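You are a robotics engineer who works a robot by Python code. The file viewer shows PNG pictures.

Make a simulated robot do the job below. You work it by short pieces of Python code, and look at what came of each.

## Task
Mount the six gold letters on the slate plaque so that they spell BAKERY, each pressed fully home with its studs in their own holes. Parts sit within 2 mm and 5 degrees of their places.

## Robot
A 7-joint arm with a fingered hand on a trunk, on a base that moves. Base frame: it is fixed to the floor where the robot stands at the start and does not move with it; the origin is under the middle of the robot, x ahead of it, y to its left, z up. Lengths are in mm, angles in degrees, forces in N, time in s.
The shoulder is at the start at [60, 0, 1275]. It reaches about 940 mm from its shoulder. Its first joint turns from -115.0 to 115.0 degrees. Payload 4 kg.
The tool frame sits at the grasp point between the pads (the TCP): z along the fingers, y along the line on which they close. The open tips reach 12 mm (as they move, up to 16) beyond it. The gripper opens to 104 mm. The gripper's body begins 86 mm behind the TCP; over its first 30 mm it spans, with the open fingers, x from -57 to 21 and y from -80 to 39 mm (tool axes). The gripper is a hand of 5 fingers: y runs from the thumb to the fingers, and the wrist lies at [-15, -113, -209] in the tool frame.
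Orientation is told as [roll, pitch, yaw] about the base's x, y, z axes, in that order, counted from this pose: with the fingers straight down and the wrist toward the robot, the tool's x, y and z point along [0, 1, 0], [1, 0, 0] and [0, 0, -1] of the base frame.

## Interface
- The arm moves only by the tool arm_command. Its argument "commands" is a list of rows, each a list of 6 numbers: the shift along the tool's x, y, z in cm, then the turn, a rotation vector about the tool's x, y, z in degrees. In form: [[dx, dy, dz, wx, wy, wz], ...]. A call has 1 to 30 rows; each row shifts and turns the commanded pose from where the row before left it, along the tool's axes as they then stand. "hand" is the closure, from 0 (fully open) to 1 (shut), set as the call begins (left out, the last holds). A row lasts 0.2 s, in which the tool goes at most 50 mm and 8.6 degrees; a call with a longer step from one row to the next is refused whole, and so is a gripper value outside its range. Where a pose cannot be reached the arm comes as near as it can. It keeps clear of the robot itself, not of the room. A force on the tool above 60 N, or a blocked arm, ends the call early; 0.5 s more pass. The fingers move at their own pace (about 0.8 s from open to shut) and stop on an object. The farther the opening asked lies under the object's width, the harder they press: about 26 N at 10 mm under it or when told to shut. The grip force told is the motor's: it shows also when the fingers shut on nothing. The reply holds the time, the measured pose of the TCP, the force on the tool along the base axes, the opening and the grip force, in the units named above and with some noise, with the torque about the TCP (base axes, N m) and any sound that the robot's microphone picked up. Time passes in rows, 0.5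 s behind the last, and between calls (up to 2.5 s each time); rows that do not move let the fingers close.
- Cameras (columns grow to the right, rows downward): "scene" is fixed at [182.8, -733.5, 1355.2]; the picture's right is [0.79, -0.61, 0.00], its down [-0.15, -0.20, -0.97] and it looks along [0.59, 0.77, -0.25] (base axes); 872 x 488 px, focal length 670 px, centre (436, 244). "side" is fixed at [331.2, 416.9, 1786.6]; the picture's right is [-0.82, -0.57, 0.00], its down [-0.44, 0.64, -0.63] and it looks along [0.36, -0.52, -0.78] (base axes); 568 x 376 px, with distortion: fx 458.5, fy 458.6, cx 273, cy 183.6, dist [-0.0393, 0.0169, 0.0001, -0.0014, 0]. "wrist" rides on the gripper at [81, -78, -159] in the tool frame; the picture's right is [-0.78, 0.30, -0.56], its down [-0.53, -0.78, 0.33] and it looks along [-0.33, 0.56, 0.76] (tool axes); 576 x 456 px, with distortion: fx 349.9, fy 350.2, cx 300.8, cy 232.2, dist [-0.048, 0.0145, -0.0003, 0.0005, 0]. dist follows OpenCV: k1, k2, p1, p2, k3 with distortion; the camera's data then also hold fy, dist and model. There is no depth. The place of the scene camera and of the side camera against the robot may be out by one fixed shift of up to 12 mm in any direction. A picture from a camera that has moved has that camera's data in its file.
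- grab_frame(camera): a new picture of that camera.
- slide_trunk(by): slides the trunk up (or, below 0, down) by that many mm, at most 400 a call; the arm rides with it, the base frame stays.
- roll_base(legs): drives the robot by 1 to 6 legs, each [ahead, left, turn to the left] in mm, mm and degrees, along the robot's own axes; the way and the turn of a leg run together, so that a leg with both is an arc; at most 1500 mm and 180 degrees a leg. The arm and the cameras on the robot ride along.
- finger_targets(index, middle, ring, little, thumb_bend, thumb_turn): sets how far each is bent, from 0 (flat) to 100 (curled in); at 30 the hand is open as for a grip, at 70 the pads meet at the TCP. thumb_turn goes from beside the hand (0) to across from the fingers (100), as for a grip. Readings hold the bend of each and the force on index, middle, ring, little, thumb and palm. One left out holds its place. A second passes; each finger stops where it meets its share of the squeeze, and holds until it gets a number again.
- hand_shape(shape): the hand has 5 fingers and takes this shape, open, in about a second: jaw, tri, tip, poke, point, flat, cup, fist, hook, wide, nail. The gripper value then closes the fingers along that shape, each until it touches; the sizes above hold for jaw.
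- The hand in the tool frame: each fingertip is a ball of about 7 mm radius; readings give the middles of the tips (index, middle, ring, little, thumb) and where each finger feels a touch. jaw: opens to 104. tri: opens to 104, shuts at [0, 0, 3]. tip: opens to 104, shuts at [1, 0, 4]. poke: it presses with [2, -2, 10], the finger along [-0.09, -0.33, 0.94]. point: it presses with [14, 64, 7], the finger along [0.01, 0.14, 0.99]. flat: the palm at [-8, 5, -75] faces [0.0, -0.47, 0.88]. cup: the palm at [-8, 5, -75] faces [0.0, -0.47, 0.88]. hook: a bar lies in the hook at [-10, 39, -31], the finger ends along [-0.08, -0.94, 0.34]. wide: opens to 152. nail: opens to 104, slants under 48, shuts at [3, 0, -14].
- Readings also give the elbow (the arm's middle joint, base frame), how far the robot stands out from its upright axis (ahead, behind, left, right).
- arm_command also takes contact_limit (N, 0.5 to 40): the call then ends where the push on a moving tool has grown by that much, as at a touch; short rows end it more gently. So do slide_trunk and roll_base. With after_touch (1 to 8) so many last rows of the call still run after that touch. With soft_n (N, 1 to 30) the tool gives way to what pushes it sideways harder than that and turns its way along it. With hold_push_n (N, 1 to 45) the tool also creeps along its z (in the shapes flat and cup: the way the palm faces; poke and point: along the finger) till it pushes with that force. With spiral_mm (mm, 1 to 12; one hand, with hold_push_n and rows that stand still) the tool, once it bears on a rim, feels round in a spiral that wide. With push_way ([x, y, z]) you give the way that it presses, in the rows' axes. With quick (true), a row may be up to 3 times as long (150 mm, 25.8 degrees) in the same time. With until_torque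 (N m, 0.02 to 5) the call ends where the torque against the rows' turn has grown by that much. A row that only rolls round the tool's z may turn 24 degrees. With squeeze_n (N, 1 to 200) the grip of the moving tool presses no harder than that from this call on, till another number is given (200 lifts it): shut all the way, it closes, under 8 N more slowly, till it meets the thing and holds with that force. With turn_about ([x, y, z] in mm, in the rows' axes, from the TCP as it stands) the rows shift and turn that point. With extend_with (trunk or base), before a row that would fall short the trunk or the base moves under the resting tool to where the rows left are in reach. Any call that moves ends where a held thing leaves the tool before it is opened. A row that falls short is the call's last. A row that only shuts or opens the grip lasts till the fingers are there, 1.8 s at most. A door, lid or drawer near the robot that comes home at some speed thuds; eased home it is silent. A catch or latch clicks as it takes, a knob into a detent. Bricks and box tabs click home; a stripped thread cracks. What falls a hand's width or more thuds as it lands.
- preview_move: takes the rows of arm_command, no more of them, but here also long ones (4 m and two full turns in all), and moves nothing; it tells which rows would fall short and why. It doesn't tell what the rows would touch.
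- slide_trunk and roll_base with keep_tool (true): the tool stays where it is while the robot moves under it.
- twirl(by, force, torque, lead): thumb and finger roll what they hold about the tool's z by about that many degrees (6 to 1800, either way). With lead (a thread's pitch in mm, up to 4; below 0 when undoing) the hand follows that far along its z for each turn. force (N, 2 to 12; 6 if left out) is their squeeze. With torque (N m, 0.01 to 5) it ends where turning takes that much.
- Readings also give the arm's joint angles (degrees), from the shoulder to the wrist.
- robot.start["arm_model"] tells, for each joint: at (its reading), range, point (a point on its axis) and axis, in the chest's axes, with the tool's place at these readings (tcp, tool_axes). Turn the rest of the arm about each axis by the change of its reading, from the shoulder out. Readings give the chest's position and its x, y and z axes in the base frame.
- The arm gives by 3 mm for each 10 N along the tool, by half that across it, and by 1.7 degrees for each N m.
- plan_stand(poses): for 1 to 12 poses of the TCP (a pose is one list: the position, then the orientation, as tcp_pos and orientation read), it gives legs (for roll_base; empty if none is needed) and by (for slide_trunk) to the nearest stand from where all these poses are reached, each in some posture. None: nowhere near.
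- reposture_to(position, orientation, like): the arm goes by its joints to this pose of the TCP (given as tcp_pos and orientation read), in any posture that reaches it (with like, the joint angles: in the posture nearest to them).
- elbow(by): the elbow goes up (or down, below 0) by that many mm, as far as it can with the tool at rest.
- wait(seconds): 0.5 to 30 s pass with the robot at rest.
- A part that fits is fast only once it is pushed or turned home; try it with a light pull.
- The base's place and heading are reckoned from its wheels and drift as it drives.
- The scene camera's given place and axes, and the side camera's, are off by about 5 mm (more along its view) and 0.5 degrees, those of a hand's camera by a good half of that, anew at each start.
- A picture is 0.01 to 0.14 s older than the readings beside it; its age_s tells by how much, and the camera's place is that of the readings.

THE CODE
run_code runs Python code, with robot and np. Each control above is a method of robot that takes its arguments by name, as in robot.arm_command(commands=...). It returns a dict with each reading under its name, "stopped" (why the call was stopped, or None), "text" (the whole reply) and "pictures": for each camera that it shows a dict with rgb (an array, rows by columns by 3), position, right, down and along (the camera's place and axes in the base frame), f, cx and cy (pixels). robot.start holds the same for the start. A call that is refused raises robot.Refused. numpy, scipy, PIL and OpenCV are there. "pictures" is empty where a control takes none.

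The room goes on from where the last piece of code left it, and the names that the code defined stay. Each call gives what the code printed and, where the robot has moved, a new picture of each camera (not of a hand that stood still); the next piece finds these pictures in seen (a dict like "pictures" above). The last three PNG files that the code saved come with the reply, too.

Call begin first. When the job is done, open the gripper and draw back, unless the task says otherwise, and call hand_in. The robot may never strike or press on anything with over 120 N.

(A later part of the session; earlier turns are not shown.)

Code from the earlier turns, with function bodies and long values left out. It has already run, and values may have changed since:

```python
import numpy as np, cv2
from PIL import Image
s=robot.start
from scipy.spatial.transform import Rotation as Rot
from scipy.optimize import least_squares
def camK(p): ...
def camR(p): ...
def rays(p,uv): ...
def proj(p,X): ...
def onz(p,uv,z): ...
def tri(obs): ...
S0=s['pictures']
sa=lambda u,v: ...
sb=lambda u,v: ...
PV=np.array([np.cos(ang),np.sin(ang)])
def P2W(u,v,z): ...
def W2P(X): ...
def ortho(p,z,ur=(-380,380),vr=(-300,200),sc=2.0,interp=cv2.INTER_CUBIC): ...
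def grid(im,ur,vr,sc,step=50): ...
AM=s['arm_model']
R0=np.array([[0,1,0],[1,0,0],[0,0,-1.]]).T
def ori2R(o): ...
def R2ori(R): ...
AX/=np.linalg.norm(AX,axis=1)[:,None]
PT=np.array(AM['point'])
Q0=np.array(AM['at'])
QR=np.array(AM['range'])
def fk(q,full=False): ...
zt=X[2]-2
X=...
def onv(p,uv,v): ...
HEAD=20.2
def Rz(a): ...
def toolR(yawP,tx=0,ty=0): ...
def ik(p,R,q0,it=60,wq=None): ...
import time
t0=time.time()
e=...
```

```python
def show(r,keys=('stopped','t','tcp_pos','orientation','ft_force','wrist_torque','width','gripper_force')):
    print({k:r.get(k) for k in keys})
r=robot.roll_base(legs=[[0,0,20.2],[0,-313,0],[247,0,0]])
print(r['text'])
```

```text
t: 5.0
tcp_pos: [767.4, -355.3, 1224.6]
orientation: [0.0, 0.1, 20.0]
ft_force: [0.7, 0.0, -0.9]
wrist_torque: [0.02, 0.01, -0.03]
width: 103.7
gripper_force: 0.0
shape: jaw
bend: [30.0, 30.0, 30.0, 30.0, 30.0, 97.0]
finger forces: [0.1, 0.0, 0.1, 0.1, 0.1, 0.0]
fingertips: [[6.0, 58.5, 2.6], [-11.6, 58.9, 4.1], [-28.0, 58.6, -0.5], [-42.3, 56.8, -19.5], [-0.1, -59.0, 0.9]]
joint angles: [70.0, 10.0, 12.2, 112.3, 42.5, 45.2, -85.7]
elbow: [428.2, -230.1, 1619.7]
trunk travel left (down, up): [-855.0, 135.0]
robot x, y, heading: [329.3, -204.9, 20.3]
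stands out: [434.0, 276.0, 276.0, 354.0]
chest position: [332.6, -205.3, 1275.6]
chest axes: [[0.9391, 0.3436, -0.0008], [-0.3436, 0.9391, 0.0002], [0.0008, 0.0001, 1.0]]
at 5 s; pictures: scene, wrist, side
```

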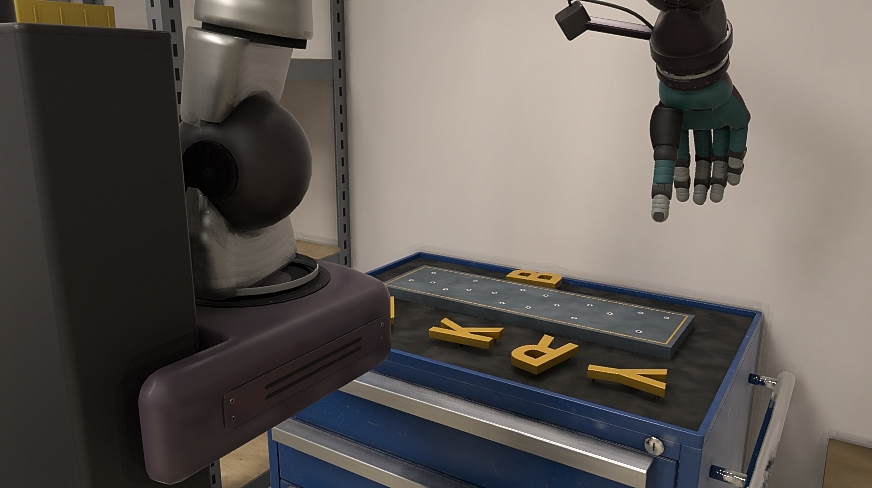

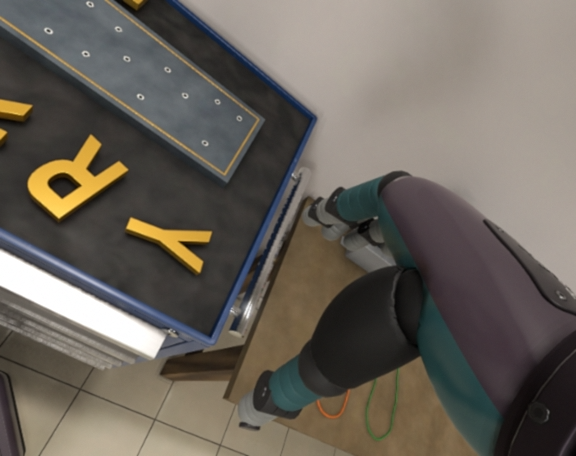

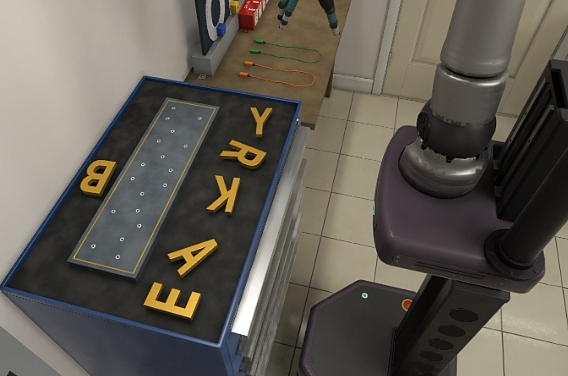

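```python
LAST={'r':r}
def cur(r=None):
    r=r or LAST['r']; return np.array(r['tcp_pos'],float),ori2R(r['orientation'])
def mkrows(p0,Ra,p1,Rb,step=25,astep=6,ease=True):
    d=p1-p0; rv=Rot.from_matrix(Ra.T@Rb).as_rotvec(degrees=True)
    n=int(max(1,np.ceil(max(np.linalg.norm(d)/step,np.linalg.norm(rv)/astep))))
    if ease and n>=3:
        w=np.r_[0.35,0.7,np.ones(n-2),0.7,0.35]; 
    else: w=np.ones(n)
    w=w/w.sum()
    rows=[]; R=Ra
    for k in w:
        rows.append(list(R.T@(d*k)/10)+list(rv*k)); R=R@Rot.from_rotvec(rv*k,degrees=True).as_matrix()
    return [[float(x) for x in row] for row in rows]
def cmd(rows,**kw):
    r=None
    for i in range(0,len(rows),30):
        r=robot.arm_command(commands=rows[i:i+30],**kw); LAST['r']=r
        if r['stopped']: print('STOP:',r['stopped']); break
    return r
def goto(p,R,step=25,astep=6,**kw):
    p0,Ra=cur(); r=cmd(mkrows(p0,Ra,np.array(p,float),R,step,astep),**kw)
    p1,R1=cur()
    err=np.linalg.norm(p1-p); ea=np.degrees(Rot.from_matrix(R1.T@R).magnitude())
    if err>3 or ea>1.5: print('goto err',p1-p,ea)
    return r
def state(r=None):
    r=r or LAST['r']; p,R=cur(r)
    print('t',r['t'],'uvz',np.r_[W2P(p),p[2]],'ori',r['orientation'],'F',r['ft_force'],'T',r['wrist_torque'],'w',r['width'],'gf',r['gripper_force'],'q',r['joint angles'])
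def wait(t=0.5):
    r=robot.wait(seconds=t); LAST['r']=r; return r
def grab(cam='wrist'):
    r=robot.grab_frame(camera=cam); return r
g=grab(); print({k:v for k,v in g.items() if k!='pictures'})
r=goto(P2W(200,-150,1150),toolR(0)); state(); print(r['text']); print(r['pictures'].keys())
```

```text
{'stopped': None, 'text': 'taken', 'taken': ''}
t 8.3 uvz [ 200.64 -150.5  1151.9 ] ori [0.0, 0.1, 20.0] F [0.4, 0.2, -0.5] T [0.03, 0.02, 0.01] w 103.7 gf 0.1 q [48.3, 23.6, 17.1, 109.7, 39.8, 20.8, -68.6]
t: 8.3
tcp_pos: [873.5, -226.2, 1151.9]
orientation: [0.0, 0.1, 20.0]
ft_force: [0.4, 0.2, -0.5]
wrist_torque: [0.03, 0.02, 0.01]
width: 103.7
gripper_force: 0.1
shape: jaw
bend: [30.0, 30.0, 30.0, 30.0, 30.0, 97.0]
finger forces: [0.0, 0.1, 0.0, 0.0, 0.0, 0.1]
fingertips: [[6.0, 58.5, 2.6], [-11.6, 58.9, 4.1], [-28.0, 58.6, -0.5], [-42.3, 56.8, -19.5], [-0.1, -59.0, 0.9]]
joint angles: [48.3, 23.6, 17.1, 109.7, 39.8, 20.8, -68.6]
elbow: [512.2, -250.8, 1597.4]
joints allow a turn about the tool's z of: [220.0, -180.0]
trunk travel left (down, up): [-855.0, 135.0]
robot x, y, heading: [329.5, -204.8, 20.3]
stands out: [577.0, 276.0, 276.0, 276.0]
chest position: [333.1, -205.0, 1275.6]
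chest axes: [[0.9391, 0.3436, -0.001], [-0.3436, 0.9391, 0.0001], [0.001, 0.0002, 1.0]]
dict_keys([])
at 8 s; pictures: scene, wrist, side
```

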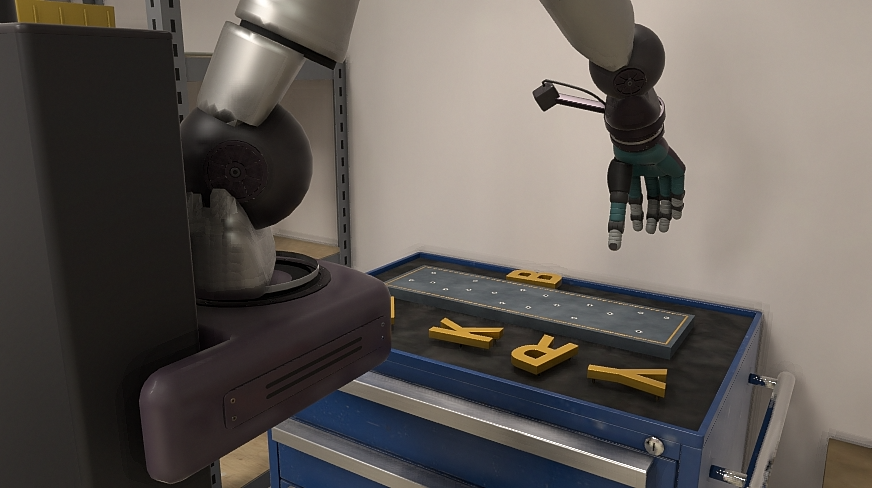

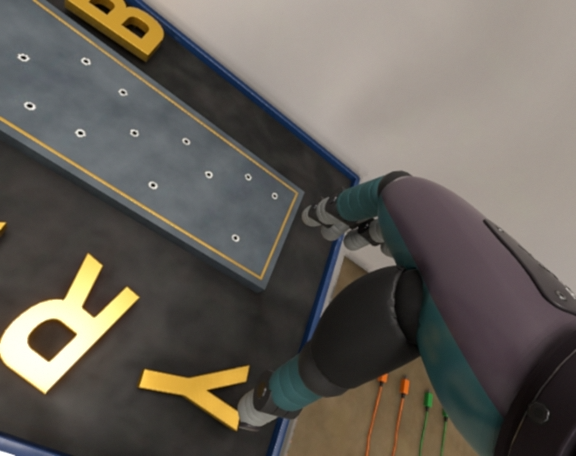

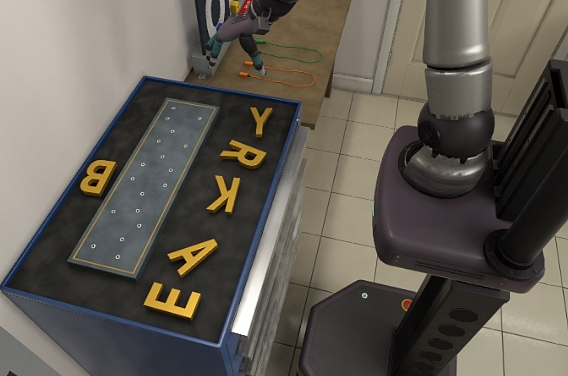

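```python
VIEWS=[]
def snap(tag=None,cam='wrist',store=True):
    p=robot.grab_frame(camera=cam)['pictures'][cam]
    p=dict(p); p['tag']=tag; p['r']=LAST['r']
    if store: VIEWS.append(p)
    return p
def montage(ims,cols,name,scale=1):
    h=max(i.shape[0] for i in ims); w=max(i.shape[1] for i in ims); rows=(len(ims)+cols-1)//cols
    M=np.zeros((rows*h,cols*w,3),np.uint8)
    for k,i in enumerate(ims): M[(k//cols)*h:(k//cols)*h+i.shape[0],(k%cols)*w:(k%cols)*w+i.shape[1]]=i
    if scale!=1: M=cv2.resize(M,None,fx=scale,fy=scale,interpolation=cv2.INTER_CUBIC)
    Image.fromarray(M).save(name)
wait(); snap('v0')
for k,(u,v,z,yw) in enumerate([(220,-20,1080,0),(100,-20,1080,0),(-20,-20,1080,0),(-130,-20,1080,0),(-130,-30,1080,45),(20,-30,1080,45),(170,-30,1080,45),(170,-30,1080,-40),(20,-30,1080,-40)]):
    goto(P2W(u,v,z),toolR(yw)); wait(); snap('cal%d'%k); state()
montage([v['rgb'] for v in VIEWS[1:]],3,'a.png')
```

```text
t 11.8 uvz [ 218.09  -20.53 1079.4 ] ori [0.1, 0.2, 20.6] F [-1.0, 1.0, -0.2] T [-0.04, 0.0, 0.0] w 103.7 gf 0.1 q [34.0, 46.2, 9.5, 85.1, 33.5, 19.6, -58.7]
t 14.2 uvz [  99.53  -19.85 1080.5 ] ori [-0.1, -0.3, 20.1] F [0.1, 0.4, -0.3] T [0.01, 0.01, -0.01] w 103.7 gf 0.0 q [19.5, 40.8, 6.5, 95.3, 34.6, 9.4, -48.4]
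t 16.6 uvz [ -19.4   -19.89 1079.7 ] ori [-0.1, -0.3, 20.1] F [0.0, -0.1, -0.6] T [0.0, 0.03, -0.03] w 103.7 gf 0.0 q [-5.3, 39.0, -7.0, 98.8, 36.5, 6.0, -33.8]
t 19.6 uvz [-130.03  -18.82 1079.9 ] ori [0.0, 0.4, 20.1] F [-0.8, -0.5, -0.1] T [0.02, 0.01, 0.02] w 103.7 gf 0.0 q [-32.6, 43.4, -26.4, 95.3, 39.4, 10.9, -18.1]
t 22.7 uvz [-129.23  -30.83 1079.4 ] ori [0.2, -0.1, 65.3] F [-0.3, 0.4, -0.9] T [0.01, -0.01, -0.01] w 103.7 gf 0.0 q [12.1, 45.0, 22.5, 91.0, 27.5, 21.1, -68.4]
t 26.0 uvz [  19.21  -30.79 1079.  ] ori [-0.3, 0.0, 65.4] F [-0.2, 0.7, 0.3] T [0.04, 0.02, 0.0] w 103.7 gf 0.0 q [30.3, 47.1, 25.1, 88.1, 27.0, 30.9, -82.4]
t 29.1 uvz [ 168.72  -30.18 1081.2 ] ori [0.2, -0.1, 65.5] F [0.4, -0.1, 0.1] T [-0.02, -0.01, -0.03] w 103.7 gf 0.1 q [41.7, 53.4, 22.5, 74.1, 24.7, 46.9, -90.6]
t 34.1 uvz [ 170.94  -29.07 1079.8 ] ori [0.1, 0.1, -20.0] F [0.4, -0.2, 0.7] T [0.01, 0.0, -0.02] w 103.7 gf 0.0 q [-15.0, 49.4, -41.5, 93.7, 43.2, 15.5, -4.7]
t 36.9 uvz [  19.66  -29.57 1079.2 ] ori [-0.1, -0.4, -20.0] F [0.1, -0.2, -0.2] T [-0.03, -0.02, 0.01] w 103.7 gf 0.1 q [-43.7, 56.7, -57.4, 96.8, 44.1, 22.3, 15.6]
at 37 s; pictures: scene, wrist, side, a.png
```

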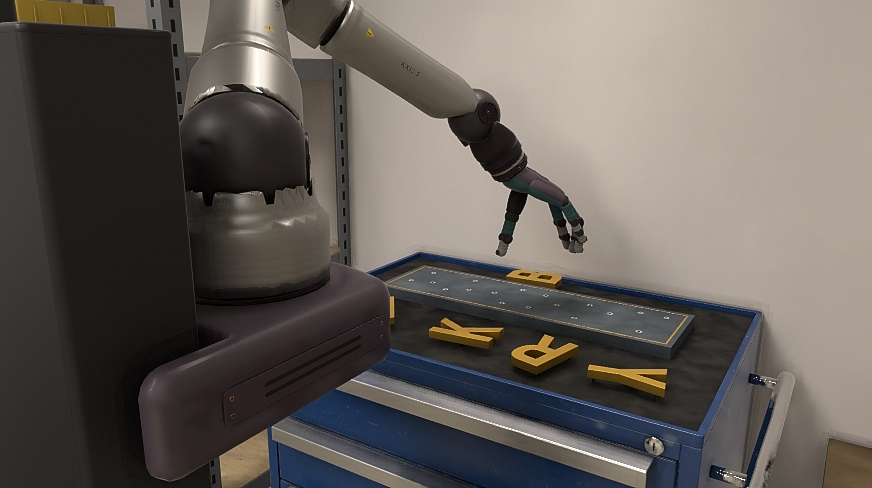

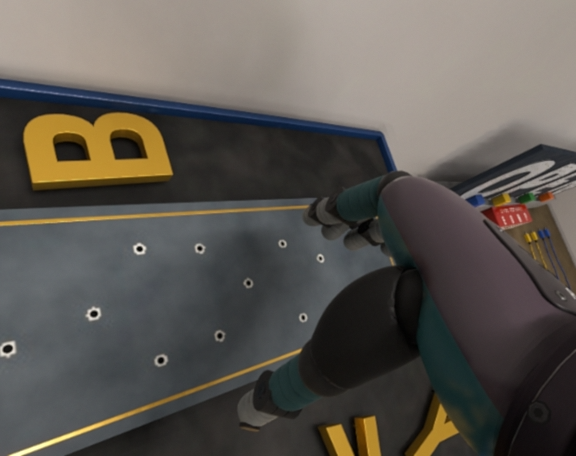

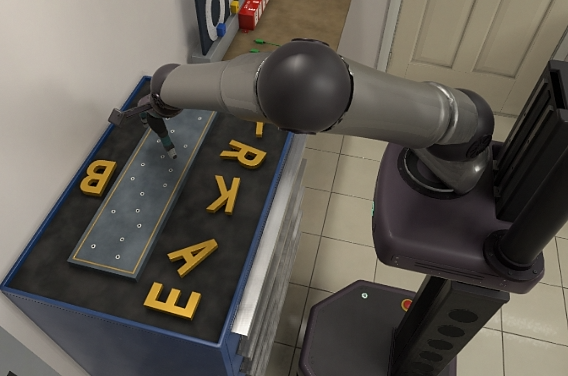

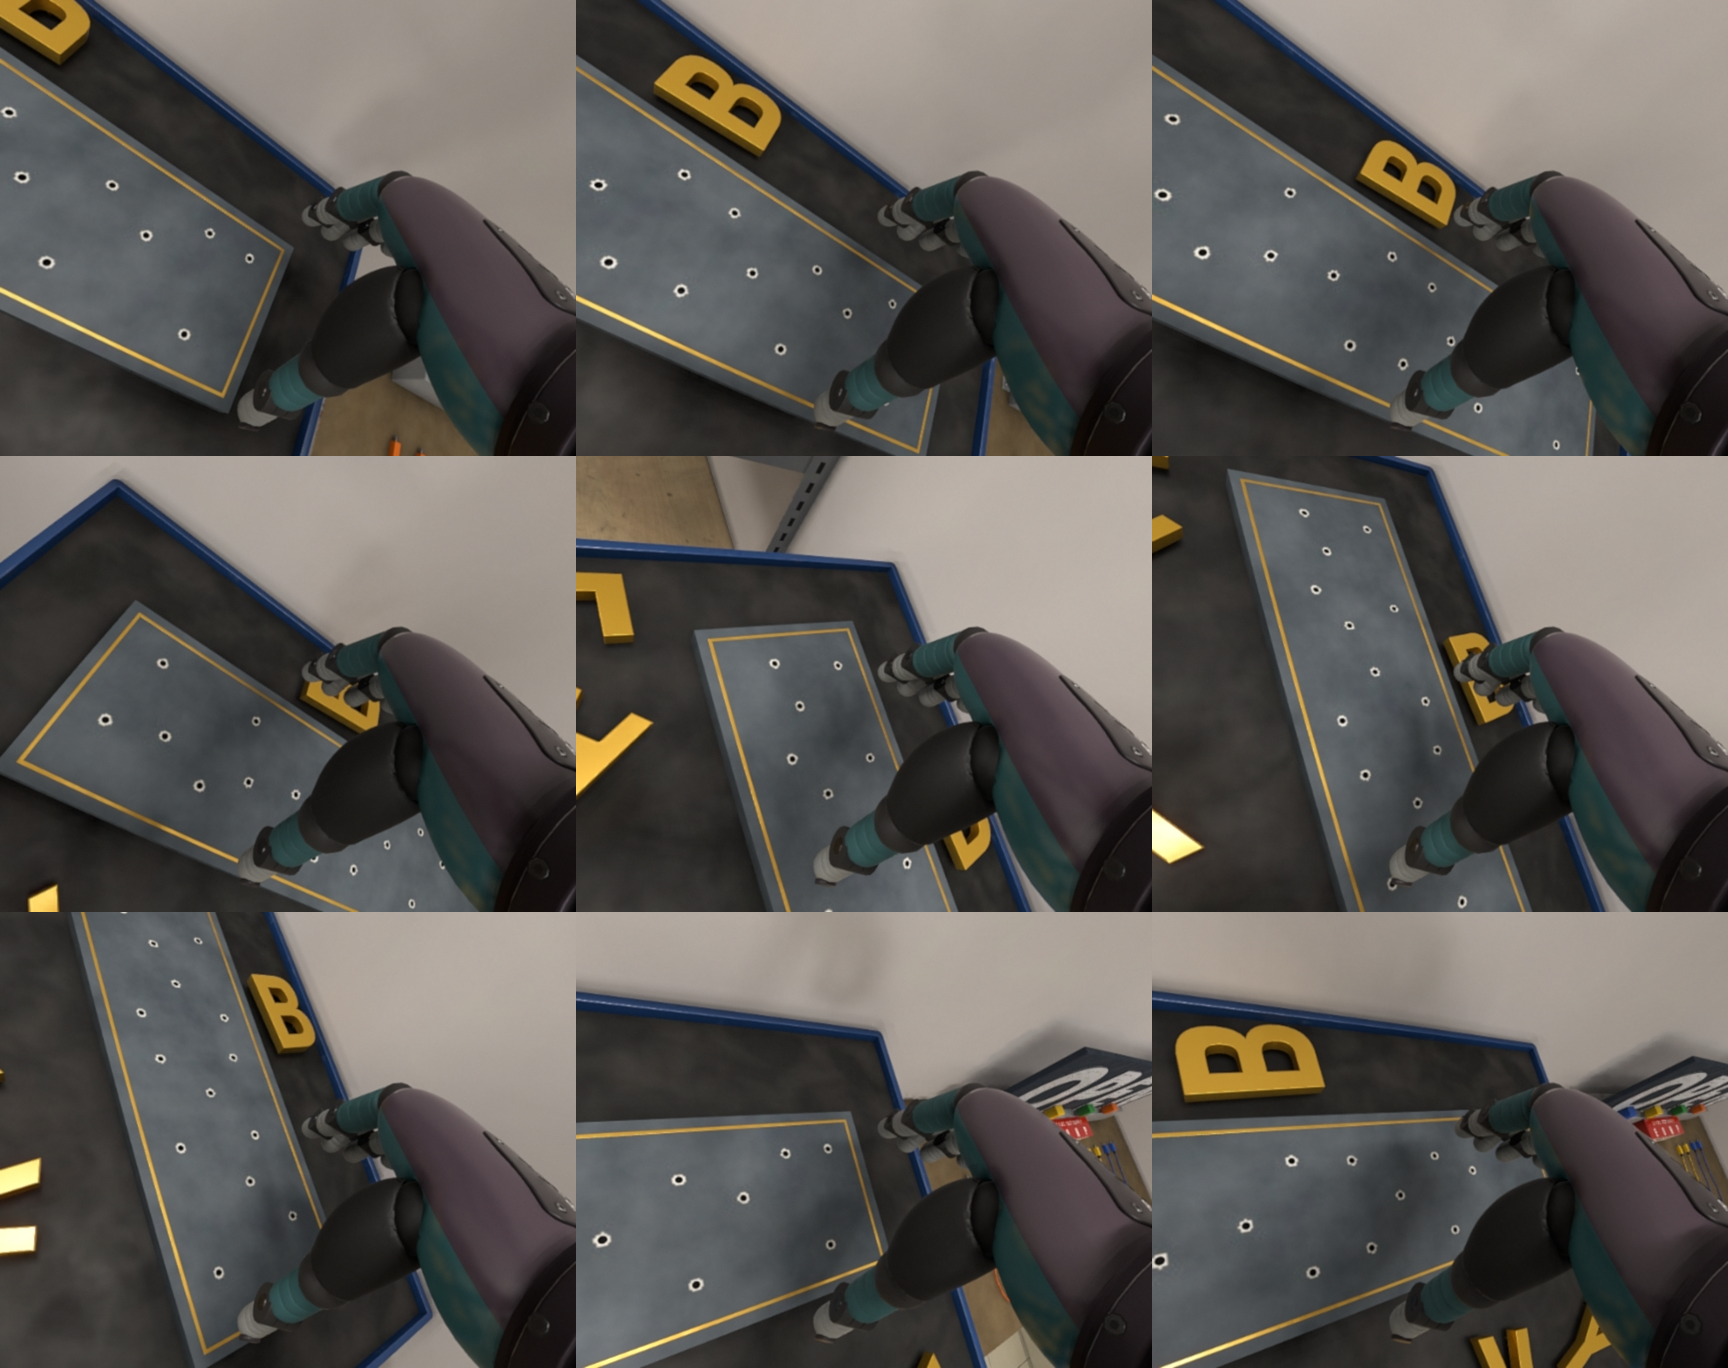

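```python
STUD={'B':[(-10,40),(-20,-20),(20,-10)],'A':[(0,40),(-20,-30),(15,-10)],'K':[(-20,0),(15,40),(15,-40)],'E':[(-20,35),(-20,-35),(15,0)],'R':[(-20,30),(-20,-40),(20,10)],'Y':[(-20,40),(20,40),(0,-40)]}
WORD='BAKERY'
HN=np.array([(x-200+80*i,y) for i,L in enumerate(WORD) for x,y in STUD[L]],float)
Image.fromarray(grid(ortho(VIEWS[2],985,(-100,260),(-100,100),5),(-100,260),(-100,100),5,20)).save('a.png')
def holeT(sc=5,half=8):
    g=np.arange(-half*sc,half*sc+1)/sc; rr=np.hypot(*np.meshgrid(g,g))
    T=np.where(rr<2.1,-1.0,np.where(rr<4.4,1.2,0.0)).astype(np.float32)
    return cv2.GaussianBlur(T,(0,0),0.7*sc)
HT=holeT()
def findhole(p,X,search=12,sc=5):
    uv=W2P(X); h=8+search
    c=proj(p,X)[0]
    H,W=p['rgb'].shape[:2]
    if not(8<c[0]<W-8 and 8<c[1]<H-8): return None
    o=ortho(p,X[2],(uv[0]-h,uv[0]+h+.01),(uv[1]-h-.01,uv[1]+h),sc).astype(np.float32).mean(2)
    m=cv2.matchTemplate(o,HT,cv2.TM_CCOEFF_NORMED)
    iy,ix=np.unravel_index(m.argmax(),m.shape)
    if not(0<ix<m.shape[1]-1 and 0<iy<m.shape[0]-1): return None
    dx=.5*(m[iy,ix-1]-m[iy,ix+1])/(m[iy,ix-1]-2*m[iy,ix]+m[iy,ix+1]); dy=.5*(m[iy-1,ix]-m[iy+1,ix])/(m[iy-1,ix]-2*m[iy,ix]+m[iy+1,ix])
    u=uv[0]-search+(ix+dx)/sc; v=uv[1]+search-(iy+dy)/sc
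    return proj(p,P2W(u,v,X[2]))[0],m.max(),np.array([u,v])-uv
OBS=[]
for i,p in enumerate(VIEWS):
    out=[]
    for j,h in enumerate(HN):
        f=findhole(p,P2W(h[0],h[1],985),16)
        if f is not None and f[1]>0.72: OBS.append((i,j,f[0])); out.append((j,round(float(f[1]),2),*np.round(f[2],1).tolist()))
    print(i,out)
```

```text
0 [(6, 0.95, -0.4, -10.2), (7, 0.95, -1.2, -11.7), (8, 0.96, -1.5, -9.0), (9, 0.95, -2.5, -11.7), (10, 0.95, -2.9, -9.4), (11, 0.95, -3.8, -10.7), (12, 0.93, -5.0, -12.1), (13, 0.93, -5.3, -9.6), (14, 0.93, -6.3, -11.5), (15, 0.9, -7.5, -12.7), (16, 0.86, -8.8, -12.8), (17, 0.91, -8.3, -10.1)]
1 [(9, 0.73, 0.0, -8.6), (11, 0.93, -1.6, -7.3), (12, 0.94, -3.2, -8.8), (13, 0.93, -3.4, -6.0), (14, 0.96, -4.8, -8.2), (15, 0.95, -6.3, -9.7), (16, 0.92, -8.0, -9.8), (17, 0.93, -7.3, -6.5)]
2 [(6, 0.94, -3.6, -5.8), (7, 0.96, -4.5, -7.2), (8, 0.94, -4.7, -4.8), (9, 0.96, -5.8, -7.3), (10, 0.95, -6.1, -5.1), (11, 0.95, -7.1, -6.3), (12, 0.94, -8.5, -7.4), (13, 0.94, -8.5, -5.2), (14, 0.96, -9.7, -6.9), (15, 0.93, -11.1, -8.1)]
3 [(0, 0.96, -1.8, -7.0), (2, 0.77, -2.9, -5.5), (3, 0.93, -4.7, -7.5), (4, 0.95, -4.3, -5.1), (5, 0.93, -5.4, -6.0), (6, 0.95, -6.9, -6.5), (7, 0.95, -7.9, -8.0), (8, 0.93, -8.1, -5.4), (9, 0.95, -9.4, -8.1), (10, 0.95, -9.7, -5.7), (11, 0.86, -10.9, -7.1), (13, 0.93, -12.5, -6.0)]
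4 [(0, 0.96, -5.8, -8.9), (1, 0.95, -5.6, -6.8), (2, 0.94, -6.9, -7.2), (3, 0.91, -9.1, -9.3), (4, 0.95, -8.5, -6.7), (5, 0.92, -9.7, -7.6), (6, 0.93, -11.4, -8.1), (10, 0.95, -14.6, -7.3)]
5 [(0, 0.93, -3.1, -8.8), (1, 0.96, -2.9, -6.7), (2, 0.95, -4.2, -7.1), (3, 0.93, -6.1, -8.9), (4, 0.95, -5.6, -6.5), (5, 0.94, -6.6, -7.3), (7, 0.93, -9.0, -9.2)]
6 [(0, 0.91, 2.2, -7.2), (1, 0.94, 2.2, -5.0), (2, 0.93, 1.0, -5.4), (3, 0.9, -0.9, -7.3), (4, 0.95, -0.5, -4.8), (5, 0.94, -1.5, -5.6), (6, 0.95, -3.0, -6.0), (7, 0.94, -4.1, -7.6), (8, 0.95, -4.2, -4.7), (9, 0.95, -5.5, -7.5), (10, 0.95, -5.6, -5.1), (11, 0.94, -6.8, -6.3)]
7 [(3, 0.91, 4.6, -7.6), (5, 0.93, 3.8, -6.0), (6, 0.93, 2.2, -6.5), (7, 0.94, 1.3, -8.0), (8, 0.95, 0.9, -5.3), (9, 0.96, -0.2, -8.1), (10, 0.96, -0.6, -5.6), (11, 0.95, -1.6, -6.9), (12, 0.93, -2.9, -8.1), (13, 0.95, -3.2, -5.8), (14, 0.96, -4.2, -7.5), (15, 0.94, -5.4, -8.7), (17, 0.95, -6.2, -6.1)]
8 [(11, 0.92, -4.9, -4.1), (12, 0.94, -6.2, -5.2), (13, 0.93, -6.5, -3.0), (14, 0.96, -7.6, -4.7), (15, 0.95, -8.9, -5.8), (16, 0.91, -10.2, -5.8), (17, 0.94, -9.8, -3.3)]
9 [(6, 0.94, -6.7, -4.5), (7, 0.97, -7.6, -5.9), (8, 0.93, -7.8, -3.5), (9, 0.95, -9.1, -5.9), (10, 0.95, -9.2, -3.8), (11, 0.94, -10.3, -4.9), (12, 0.91, -11.7, -6.1), (13, 0.93, -11.9, -3.9), (14, 0.93, -13.1, -5.5)]
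at 37 s; pictures: a.png
```

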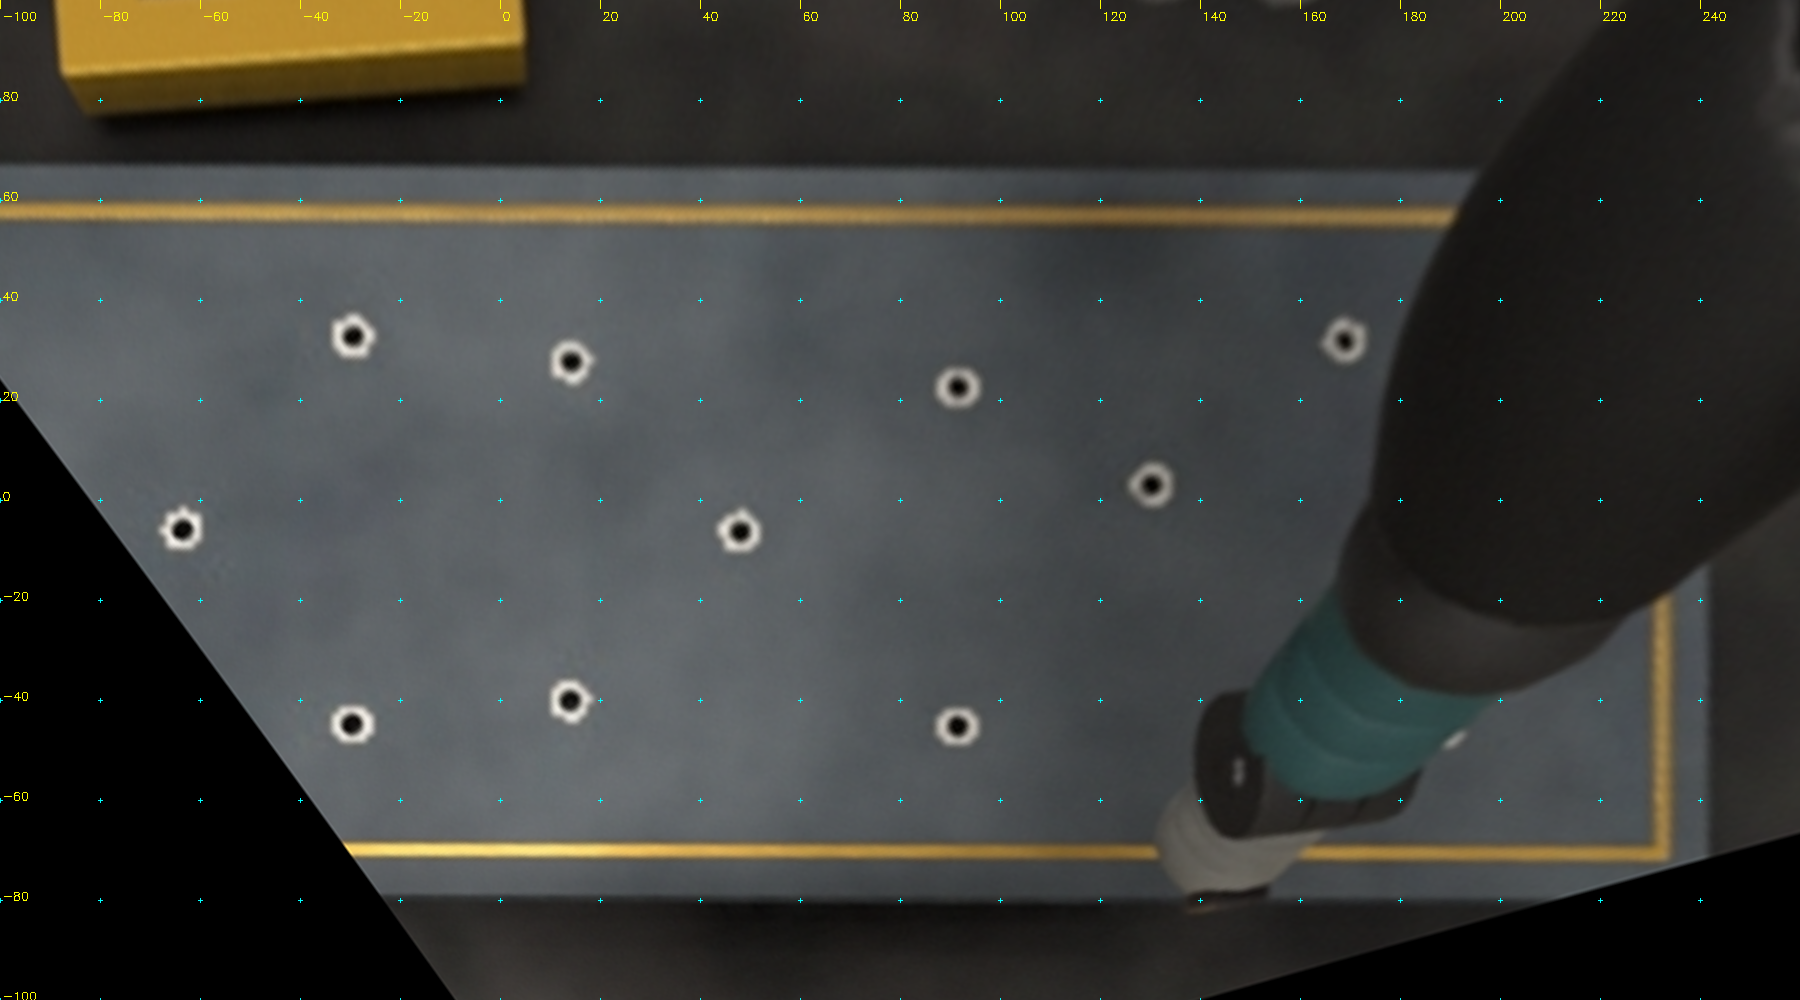

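```python
def corr(p,c):
    q=dict(p); R=camR(p)   # rows = cam axes in world
    q['position']=p['position']+R.T@c[:3]
    R2=Rot.from_rotvec(c[3:6],degrees=True).as_matrix().T@R
    q['right'],q['down'],q['along']=R2
    return q
def holesW(pl,H=None):
    H=HN if H is None else H
    L=np.c_[H,np.zeros(len(H))]@Rot.from_rotvec(pl[3:6],degrees=True).as_matrix().T+pl[:3]
    return np.array([P2W(a,b,985+c) for a,b,c in L])
def bundle(obs,views,freeH=False,sp=0.5,sr=0.1,perview=True):
    ids=sorted(set(o[0] for o in obs)); nv=len(ids)
    def un(x):
        return x[:6],x[6:12],HN+(x[12:48].reshape(18,2) if freeH else 0),x[48:].reshape(nv,6)
    def res(x):
        c,pl,H,dv=un(x); HW=holesW(pl,H); out=[]
        for k,i in enumerate(ids):
            q=corr(corr(views[i],c),dv[k]); js=[o[1] for o in obs if o[0]==i]; uv=np.array([o[2] for o in obs if o[0]==i])
            out.append(((proj(q,HW[js])-uv)/0.15).ravel())
        out.append((dv/np.array([sp]*3+[sr]*3)).ravel()); out.append(x[12:48]/1.0); out.append(c/np.array([3,3,3,.4,.4,.4]))
        return np.concatenate(out)
    so=least_squares(res,np.zeros(48+6*nv),loss='soft_l1',f_scale=2)
    c,pl,H,dv=un(so.x); n=2*len(obs)
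    cov=np.linalg.inv(so.jac.T@so.jac)
    print('rms px',np.sqrt(np.mean(so.fun[:n]**2))*.15,'cam',c,'+-',np.sqrt(np.diag(cov))[:6],'\nplaque',pl,'+-',np.sqrt(np.diag(cov))[6:12])
    return c,pl,H,dv
OB=[o for o in OBS if not (o[0],o[1]) in [(1,9),(3,2),(3,11)]]
c,pl,H,dv=bundle(OB,VIEWS); print(dv)
c2,pl2,H2,dv2=bundle(OB,VIEWS,True); print((H2-HN).T)
```

```text
rms px 0.05059141976425831 cam [-0.93  0.25 -1.08  0.28  0.12 -0.12] +- [1.74 1.12 2.34 0.09 0.09 0.1 ] 
plaque [-6.61 -3.24 -7.98  0.08  0.06  0.02] +- [0.46 0.46 3.06 0.1  0.07 0.1 ]
[[ 0.71 -0.04 -0.39  0.05  0.07  0.03]
 [ 0.32 -0.9  -0.85  0.13  0.04  0.01]
 [-0.07  0.2   0.52 -0.05  0.01 -0.  ]
 [ 0.07  0.01 -0.03  0.01 -0.03 -0.06]
 [ 0.52 -0.49 -0.06  0.06  0.1  -0.02]
 [ 0.08  0.28  0.25 -0.01  0.01  0.02]
 [-0.76  0.04 -0.42 -0.06 -0.05  0.03]
 [-0.26  0.05  0.54  0.04 -0.02 -0.03]
 [-0.33  0.32 -0.17 -0.09 -0.08 -0.  ]
 [-0.28  0.31  0.5  -0.04 -0.04  0.01]]
rms px 0.03450529766739716 cam [-0.93  0.23 -1.07  0.28  0.09 -0.14] +- [1.75 1.14 2.34 0.1  0.1  0.1 ] 
plaque [-6.71 -3.27 -8.13  0.02  0.1   0.06] +- [0.52 0.53 3.08 0.12 0.13 0.15]
[[-0.02  0.04  0.04 -0.08 -0.06 -0.04 -0.09 -0.05 -0.01 -0.03 -0.04 -0.05  0.01  0.    0.07  0.08  0.1   0.12]
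 [-0.03 -0.07  0.05  0.08 -0.   -0.01  0.05  0.04 -0.01 -0.   -0.04  0.02  0.   -0.09 -0.01  0.03  0.09 -0.1 ]]
at 37 s; pictures: none, as the robot has not moved
```

```python
PO=P2W(pl[0],pl[1],0)[:2]; ZP=977.0; CC=c.copy()
goto(P2W(100,-120,1120),toolR(0))
Z6=[[0,0,0,0,0,0]]
ims=[];ims2=[]
for sh in ('jaw','tri','tip','wide'):
    r=robot.hand_shape(shape=sh); LAST['r']=r
    for h in (0,0.15,0.4,0.6,0.8,1.0):
        r=cmd(Z6*3,hand=h,squeeze_n=8)
        print(sh,h,r['width'],r['fingertips'],r['bend'])
        if h in (0.15,0.6) and sh!='wide':
            ims.append(snap(store=False)['rgb']); ims2.append(snap(cam='scene',store=False)['rgb'][60:330,430:700])
    cmd(Z6*3,hand=0)
r=robot.hand_shape(shape='tri'); LAST['r']=r
montage(ims,3,'a.png'); montage(ims2,3,'b.png',2)
```

```text
jaw 0 103.7 [[6.0, 58.5, 2.6], [-11.6, 58.9, 4.1], [-28.0, 58.6, -0.5], [-42.3, 56.8, -19.5], [-0.1, -59.0, 0.9]] [30.0, 30.0, 30.0, 30.0, 30.0, 97.0]
jaw 0.15 88.0 [[6.3, 50.8, 3.7], [-11.5, 50.5, 4.4], [-26.9, 51.6, 0.0], [-43.2, 51.5, -16.4], [-0.1, -52.1, 3.1]] [36.0, 36.0, 36.0, 36.0, 36.0, 98.0]
jaw 0.4 63.4 [[5.8, 38.0, 3.5], [-10.7, 37.6, 4.0], [-26.9, 39.1, -0.4], [-42.5, 41.5, -12.3], [0.1, -39.3, 2.3]] [46.0, 46.0, 46.0, 46.0, 45.0, 99.0]
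jaw 0.6 41.5 [[5.8, 27.7, 4.1], [-10.4, 28.0, 3.9], [-27.0, 28.5, 0.0], [-43.2, 29.8, -11.4], [0.5, -28.6, 3.2]] [54.0, 54.0, 54.0, 54.0, 54.0, 100.0]
jaw 0.8 20.5 [[6.4, 18.2, 3.6], [-11.1, 18.1, 4.9], [-27.3, 18.8, 0.1], [-43.5, 20.4, -11.6], [-0.2, -19.6, 2.8]] [62.0, 62.0, 62.0, 62.0, 62.0, 100.0]
jaw 1.0 0.0 [[6.0, 3.4, 5.0], [-10.4, 3.3, 3.6], [-27.4, 4.0, 1.7], [-43.1, 5.1, -11.8], [0.5, -3.9, 1.7]] [69.0, 71.0, 71.0, 71.0, 70.0, 100.0]
tri 0 97.1 [[8.7, 54.3, 4.7], [-9.4, 59.0, 4.0], [-24.8, -7.0, -55.2], [-37.1, -8.0, -60.7], [0.9, -60.9, 2.7]] [32.0, 30.0, 95.0, 96.0, 34.0, 97.0]
tri 0.15 87.3 [[8.1, 51.3, 4.2], [-9.1, 50.7, 3.9], [-24.8, -7.0, -55.2], [-37.1, -8.0, -60.7], [-0.5, -51.8, 3.4]] [36.0, 36.0, 95.0, 96.0, 37.0, 98.0]
tri 0.4 62.4 [[7.9, 37.9, 3.6], [-8.9, 38.9, 3.8], [-24.8, -7.0, -55.2], [-36.3, -8.1, -60.9], [0.8, -38.9, 2.7]] [47.0, 46.0, 95.0, 96.0, 46.0, 99.0]
tri 0.6 42.7 [[9.4, 27.7, 4.3], [-8.6, 28.0, 4.0], [-24.8, -7.0, -55.2], [-36.3, -8.1, -60.9], [0.6, -28.7, 1.7]] [54.0, 54.0, 95.0, 96.0, 52.0, 100.0]
tri 0.8 22.5 [[8.7, 16.7, 4.2], [-9.4, 17.5, 3.2], [-24.8, -7.0, -55.2], [-35.8, -7.3, -62.4], [0.2, -18.1, 2.9]] [62.0, 62.0, 95.0, 96.0, 61.0, 100.0]
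tri 1.0 0.1 [[8.6, 4.5, 3.1], [-9.6, 1.9, 2.8], [-24.5, -6.7, -61.9], [-35.7, -7.4, -68.1], [0.9, -4.9, 1.6]] [71.0, 71.0, 100.0, 100.0, 72.0, 100.0]
tip 0 101.7 [[1.2, 57.7, 3.1], [-9.1, -4.3, -46.6], [-25.4, -6.8, -54.9], [-36.1, -8.1, -61.9], [-0.3, -60.0, 1.4]] [31.0, 93.0, 95.0, 96.0, 30.0, 97.0]
tip 0.15 88.0 [[0.4, 51.6, 3.5], [-9.1, -4.3, -46.6], [-25.1, -6.5, -56.8], [-36.1, -8.1, -61.9], [0.1, -51.5, 3.1]] [36.0, 93.0, 95.0, 96.0, 36.0, 98.0]
tip 0.4 62.4 [[0.1, 38.2, 4.0], [-9.1, -4.3, -46.6], [-24.4, -6.5, -55.1], [-36.1, -8.1, -61.9], [0.1, -38.8, 2.7]] [46.0, 93.0, 95.0, 96.0, 46.0, 100.0]
tip 0.6 43.5 [[0.3, 27.6, 4.6], [-9.1, -4.3, -46.6], [-24.4, -6.5, -55.1], [-36.1, -8.1, -61.9], [0.1, -28.6, 1.6]] [54.0, 93.0, 95.0, 96.0, 52.0, 100.0]
tip 0.8 17.7 [[1.7, 17.1, 4.3], [-9.1, -4.3, -46.6], [-24.4, -6.5, -55.1], [-36.1, -8.1, -61.9], [0.0, -19.2, 3.6]] [61.0, 93.0, 95.0, 96.0, 63.0, 100.0]
tip 1.0 0.1 [[2.0, 3.1, 4.5], [-8.6, -4.4, -54.5], [-24.8, -7.5, -62.0], [-35.8, -8.6, -67.8], [-1.2, -6.0, 3.1]] [69.0, 98.0, 100.0, 100.0, 70.0, 100.0]
wide 0 151.5 [[6.0, 82.5, -14.1], [-11.4, 82.5, -13.3], [-27.0, 83.2, -17.3], [-46.5, 79.1, -37.9], [0.1, -84.1, -15.4]] [14.0, 16.0, 13.0, 0.0, 0.0, 100.0]
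wide 0.15 127.4 [[5.4, 72.0, -4.6], [-11.5, 72.3, -3.6], [-26.7, 73.2, -7.8], [-43.3, 68.7, -28.3], [-0.1, -71.6, -6.6]] [22.0, 23.0, 21.0, 15.0, 0.0, 100.0]
wide 0.4 92.8 [[5.9, 51.2, 3.7], [-10.6, 53.0, 3.1], [-26.8, 52.7, -0.6], [-42.9, 53.2, -17.4], [0.7, -54.3, 2.8]] [35.0, 35.0, 35.0, 35.0, 33.0, 98.0]
wide 0.6 61.1 [[5.8, 38.2, 4.8], [-10.9, 37.5, 3.7], [-26.7, 38.0, -0.1], [-42.2, 39.5, -13.3], [-0.6, -37.9, 2.8]] [47.0, 47.0, 46.0, 47.0, 46.0, 100.0]
wide 0.8 29.7 [[5.8, 22.2, 3.8], [-12.1, 22.0, 3.8], [-27.3, 23.4, -0.6], [-41.5, 24.5, -12.4], [0.0, -23.7, 3.2]] [58.0, 58.0, 58.0, 58.0, 58.0, 100.0]
wide 1.0 0.0 [[5.4, 4.1, 4.1], [-12.1, 2.2, 3.0], [-27.6, 4.1, -0.4], [-43.1, 5.8, -12.0], [-1.2, -5.8, 2.9]] [69.0, 71.0, 71.0, 71.0, 70.0, 100.0]
at 90 s; pictures: scene, wrist, side, a.png, b.png
```

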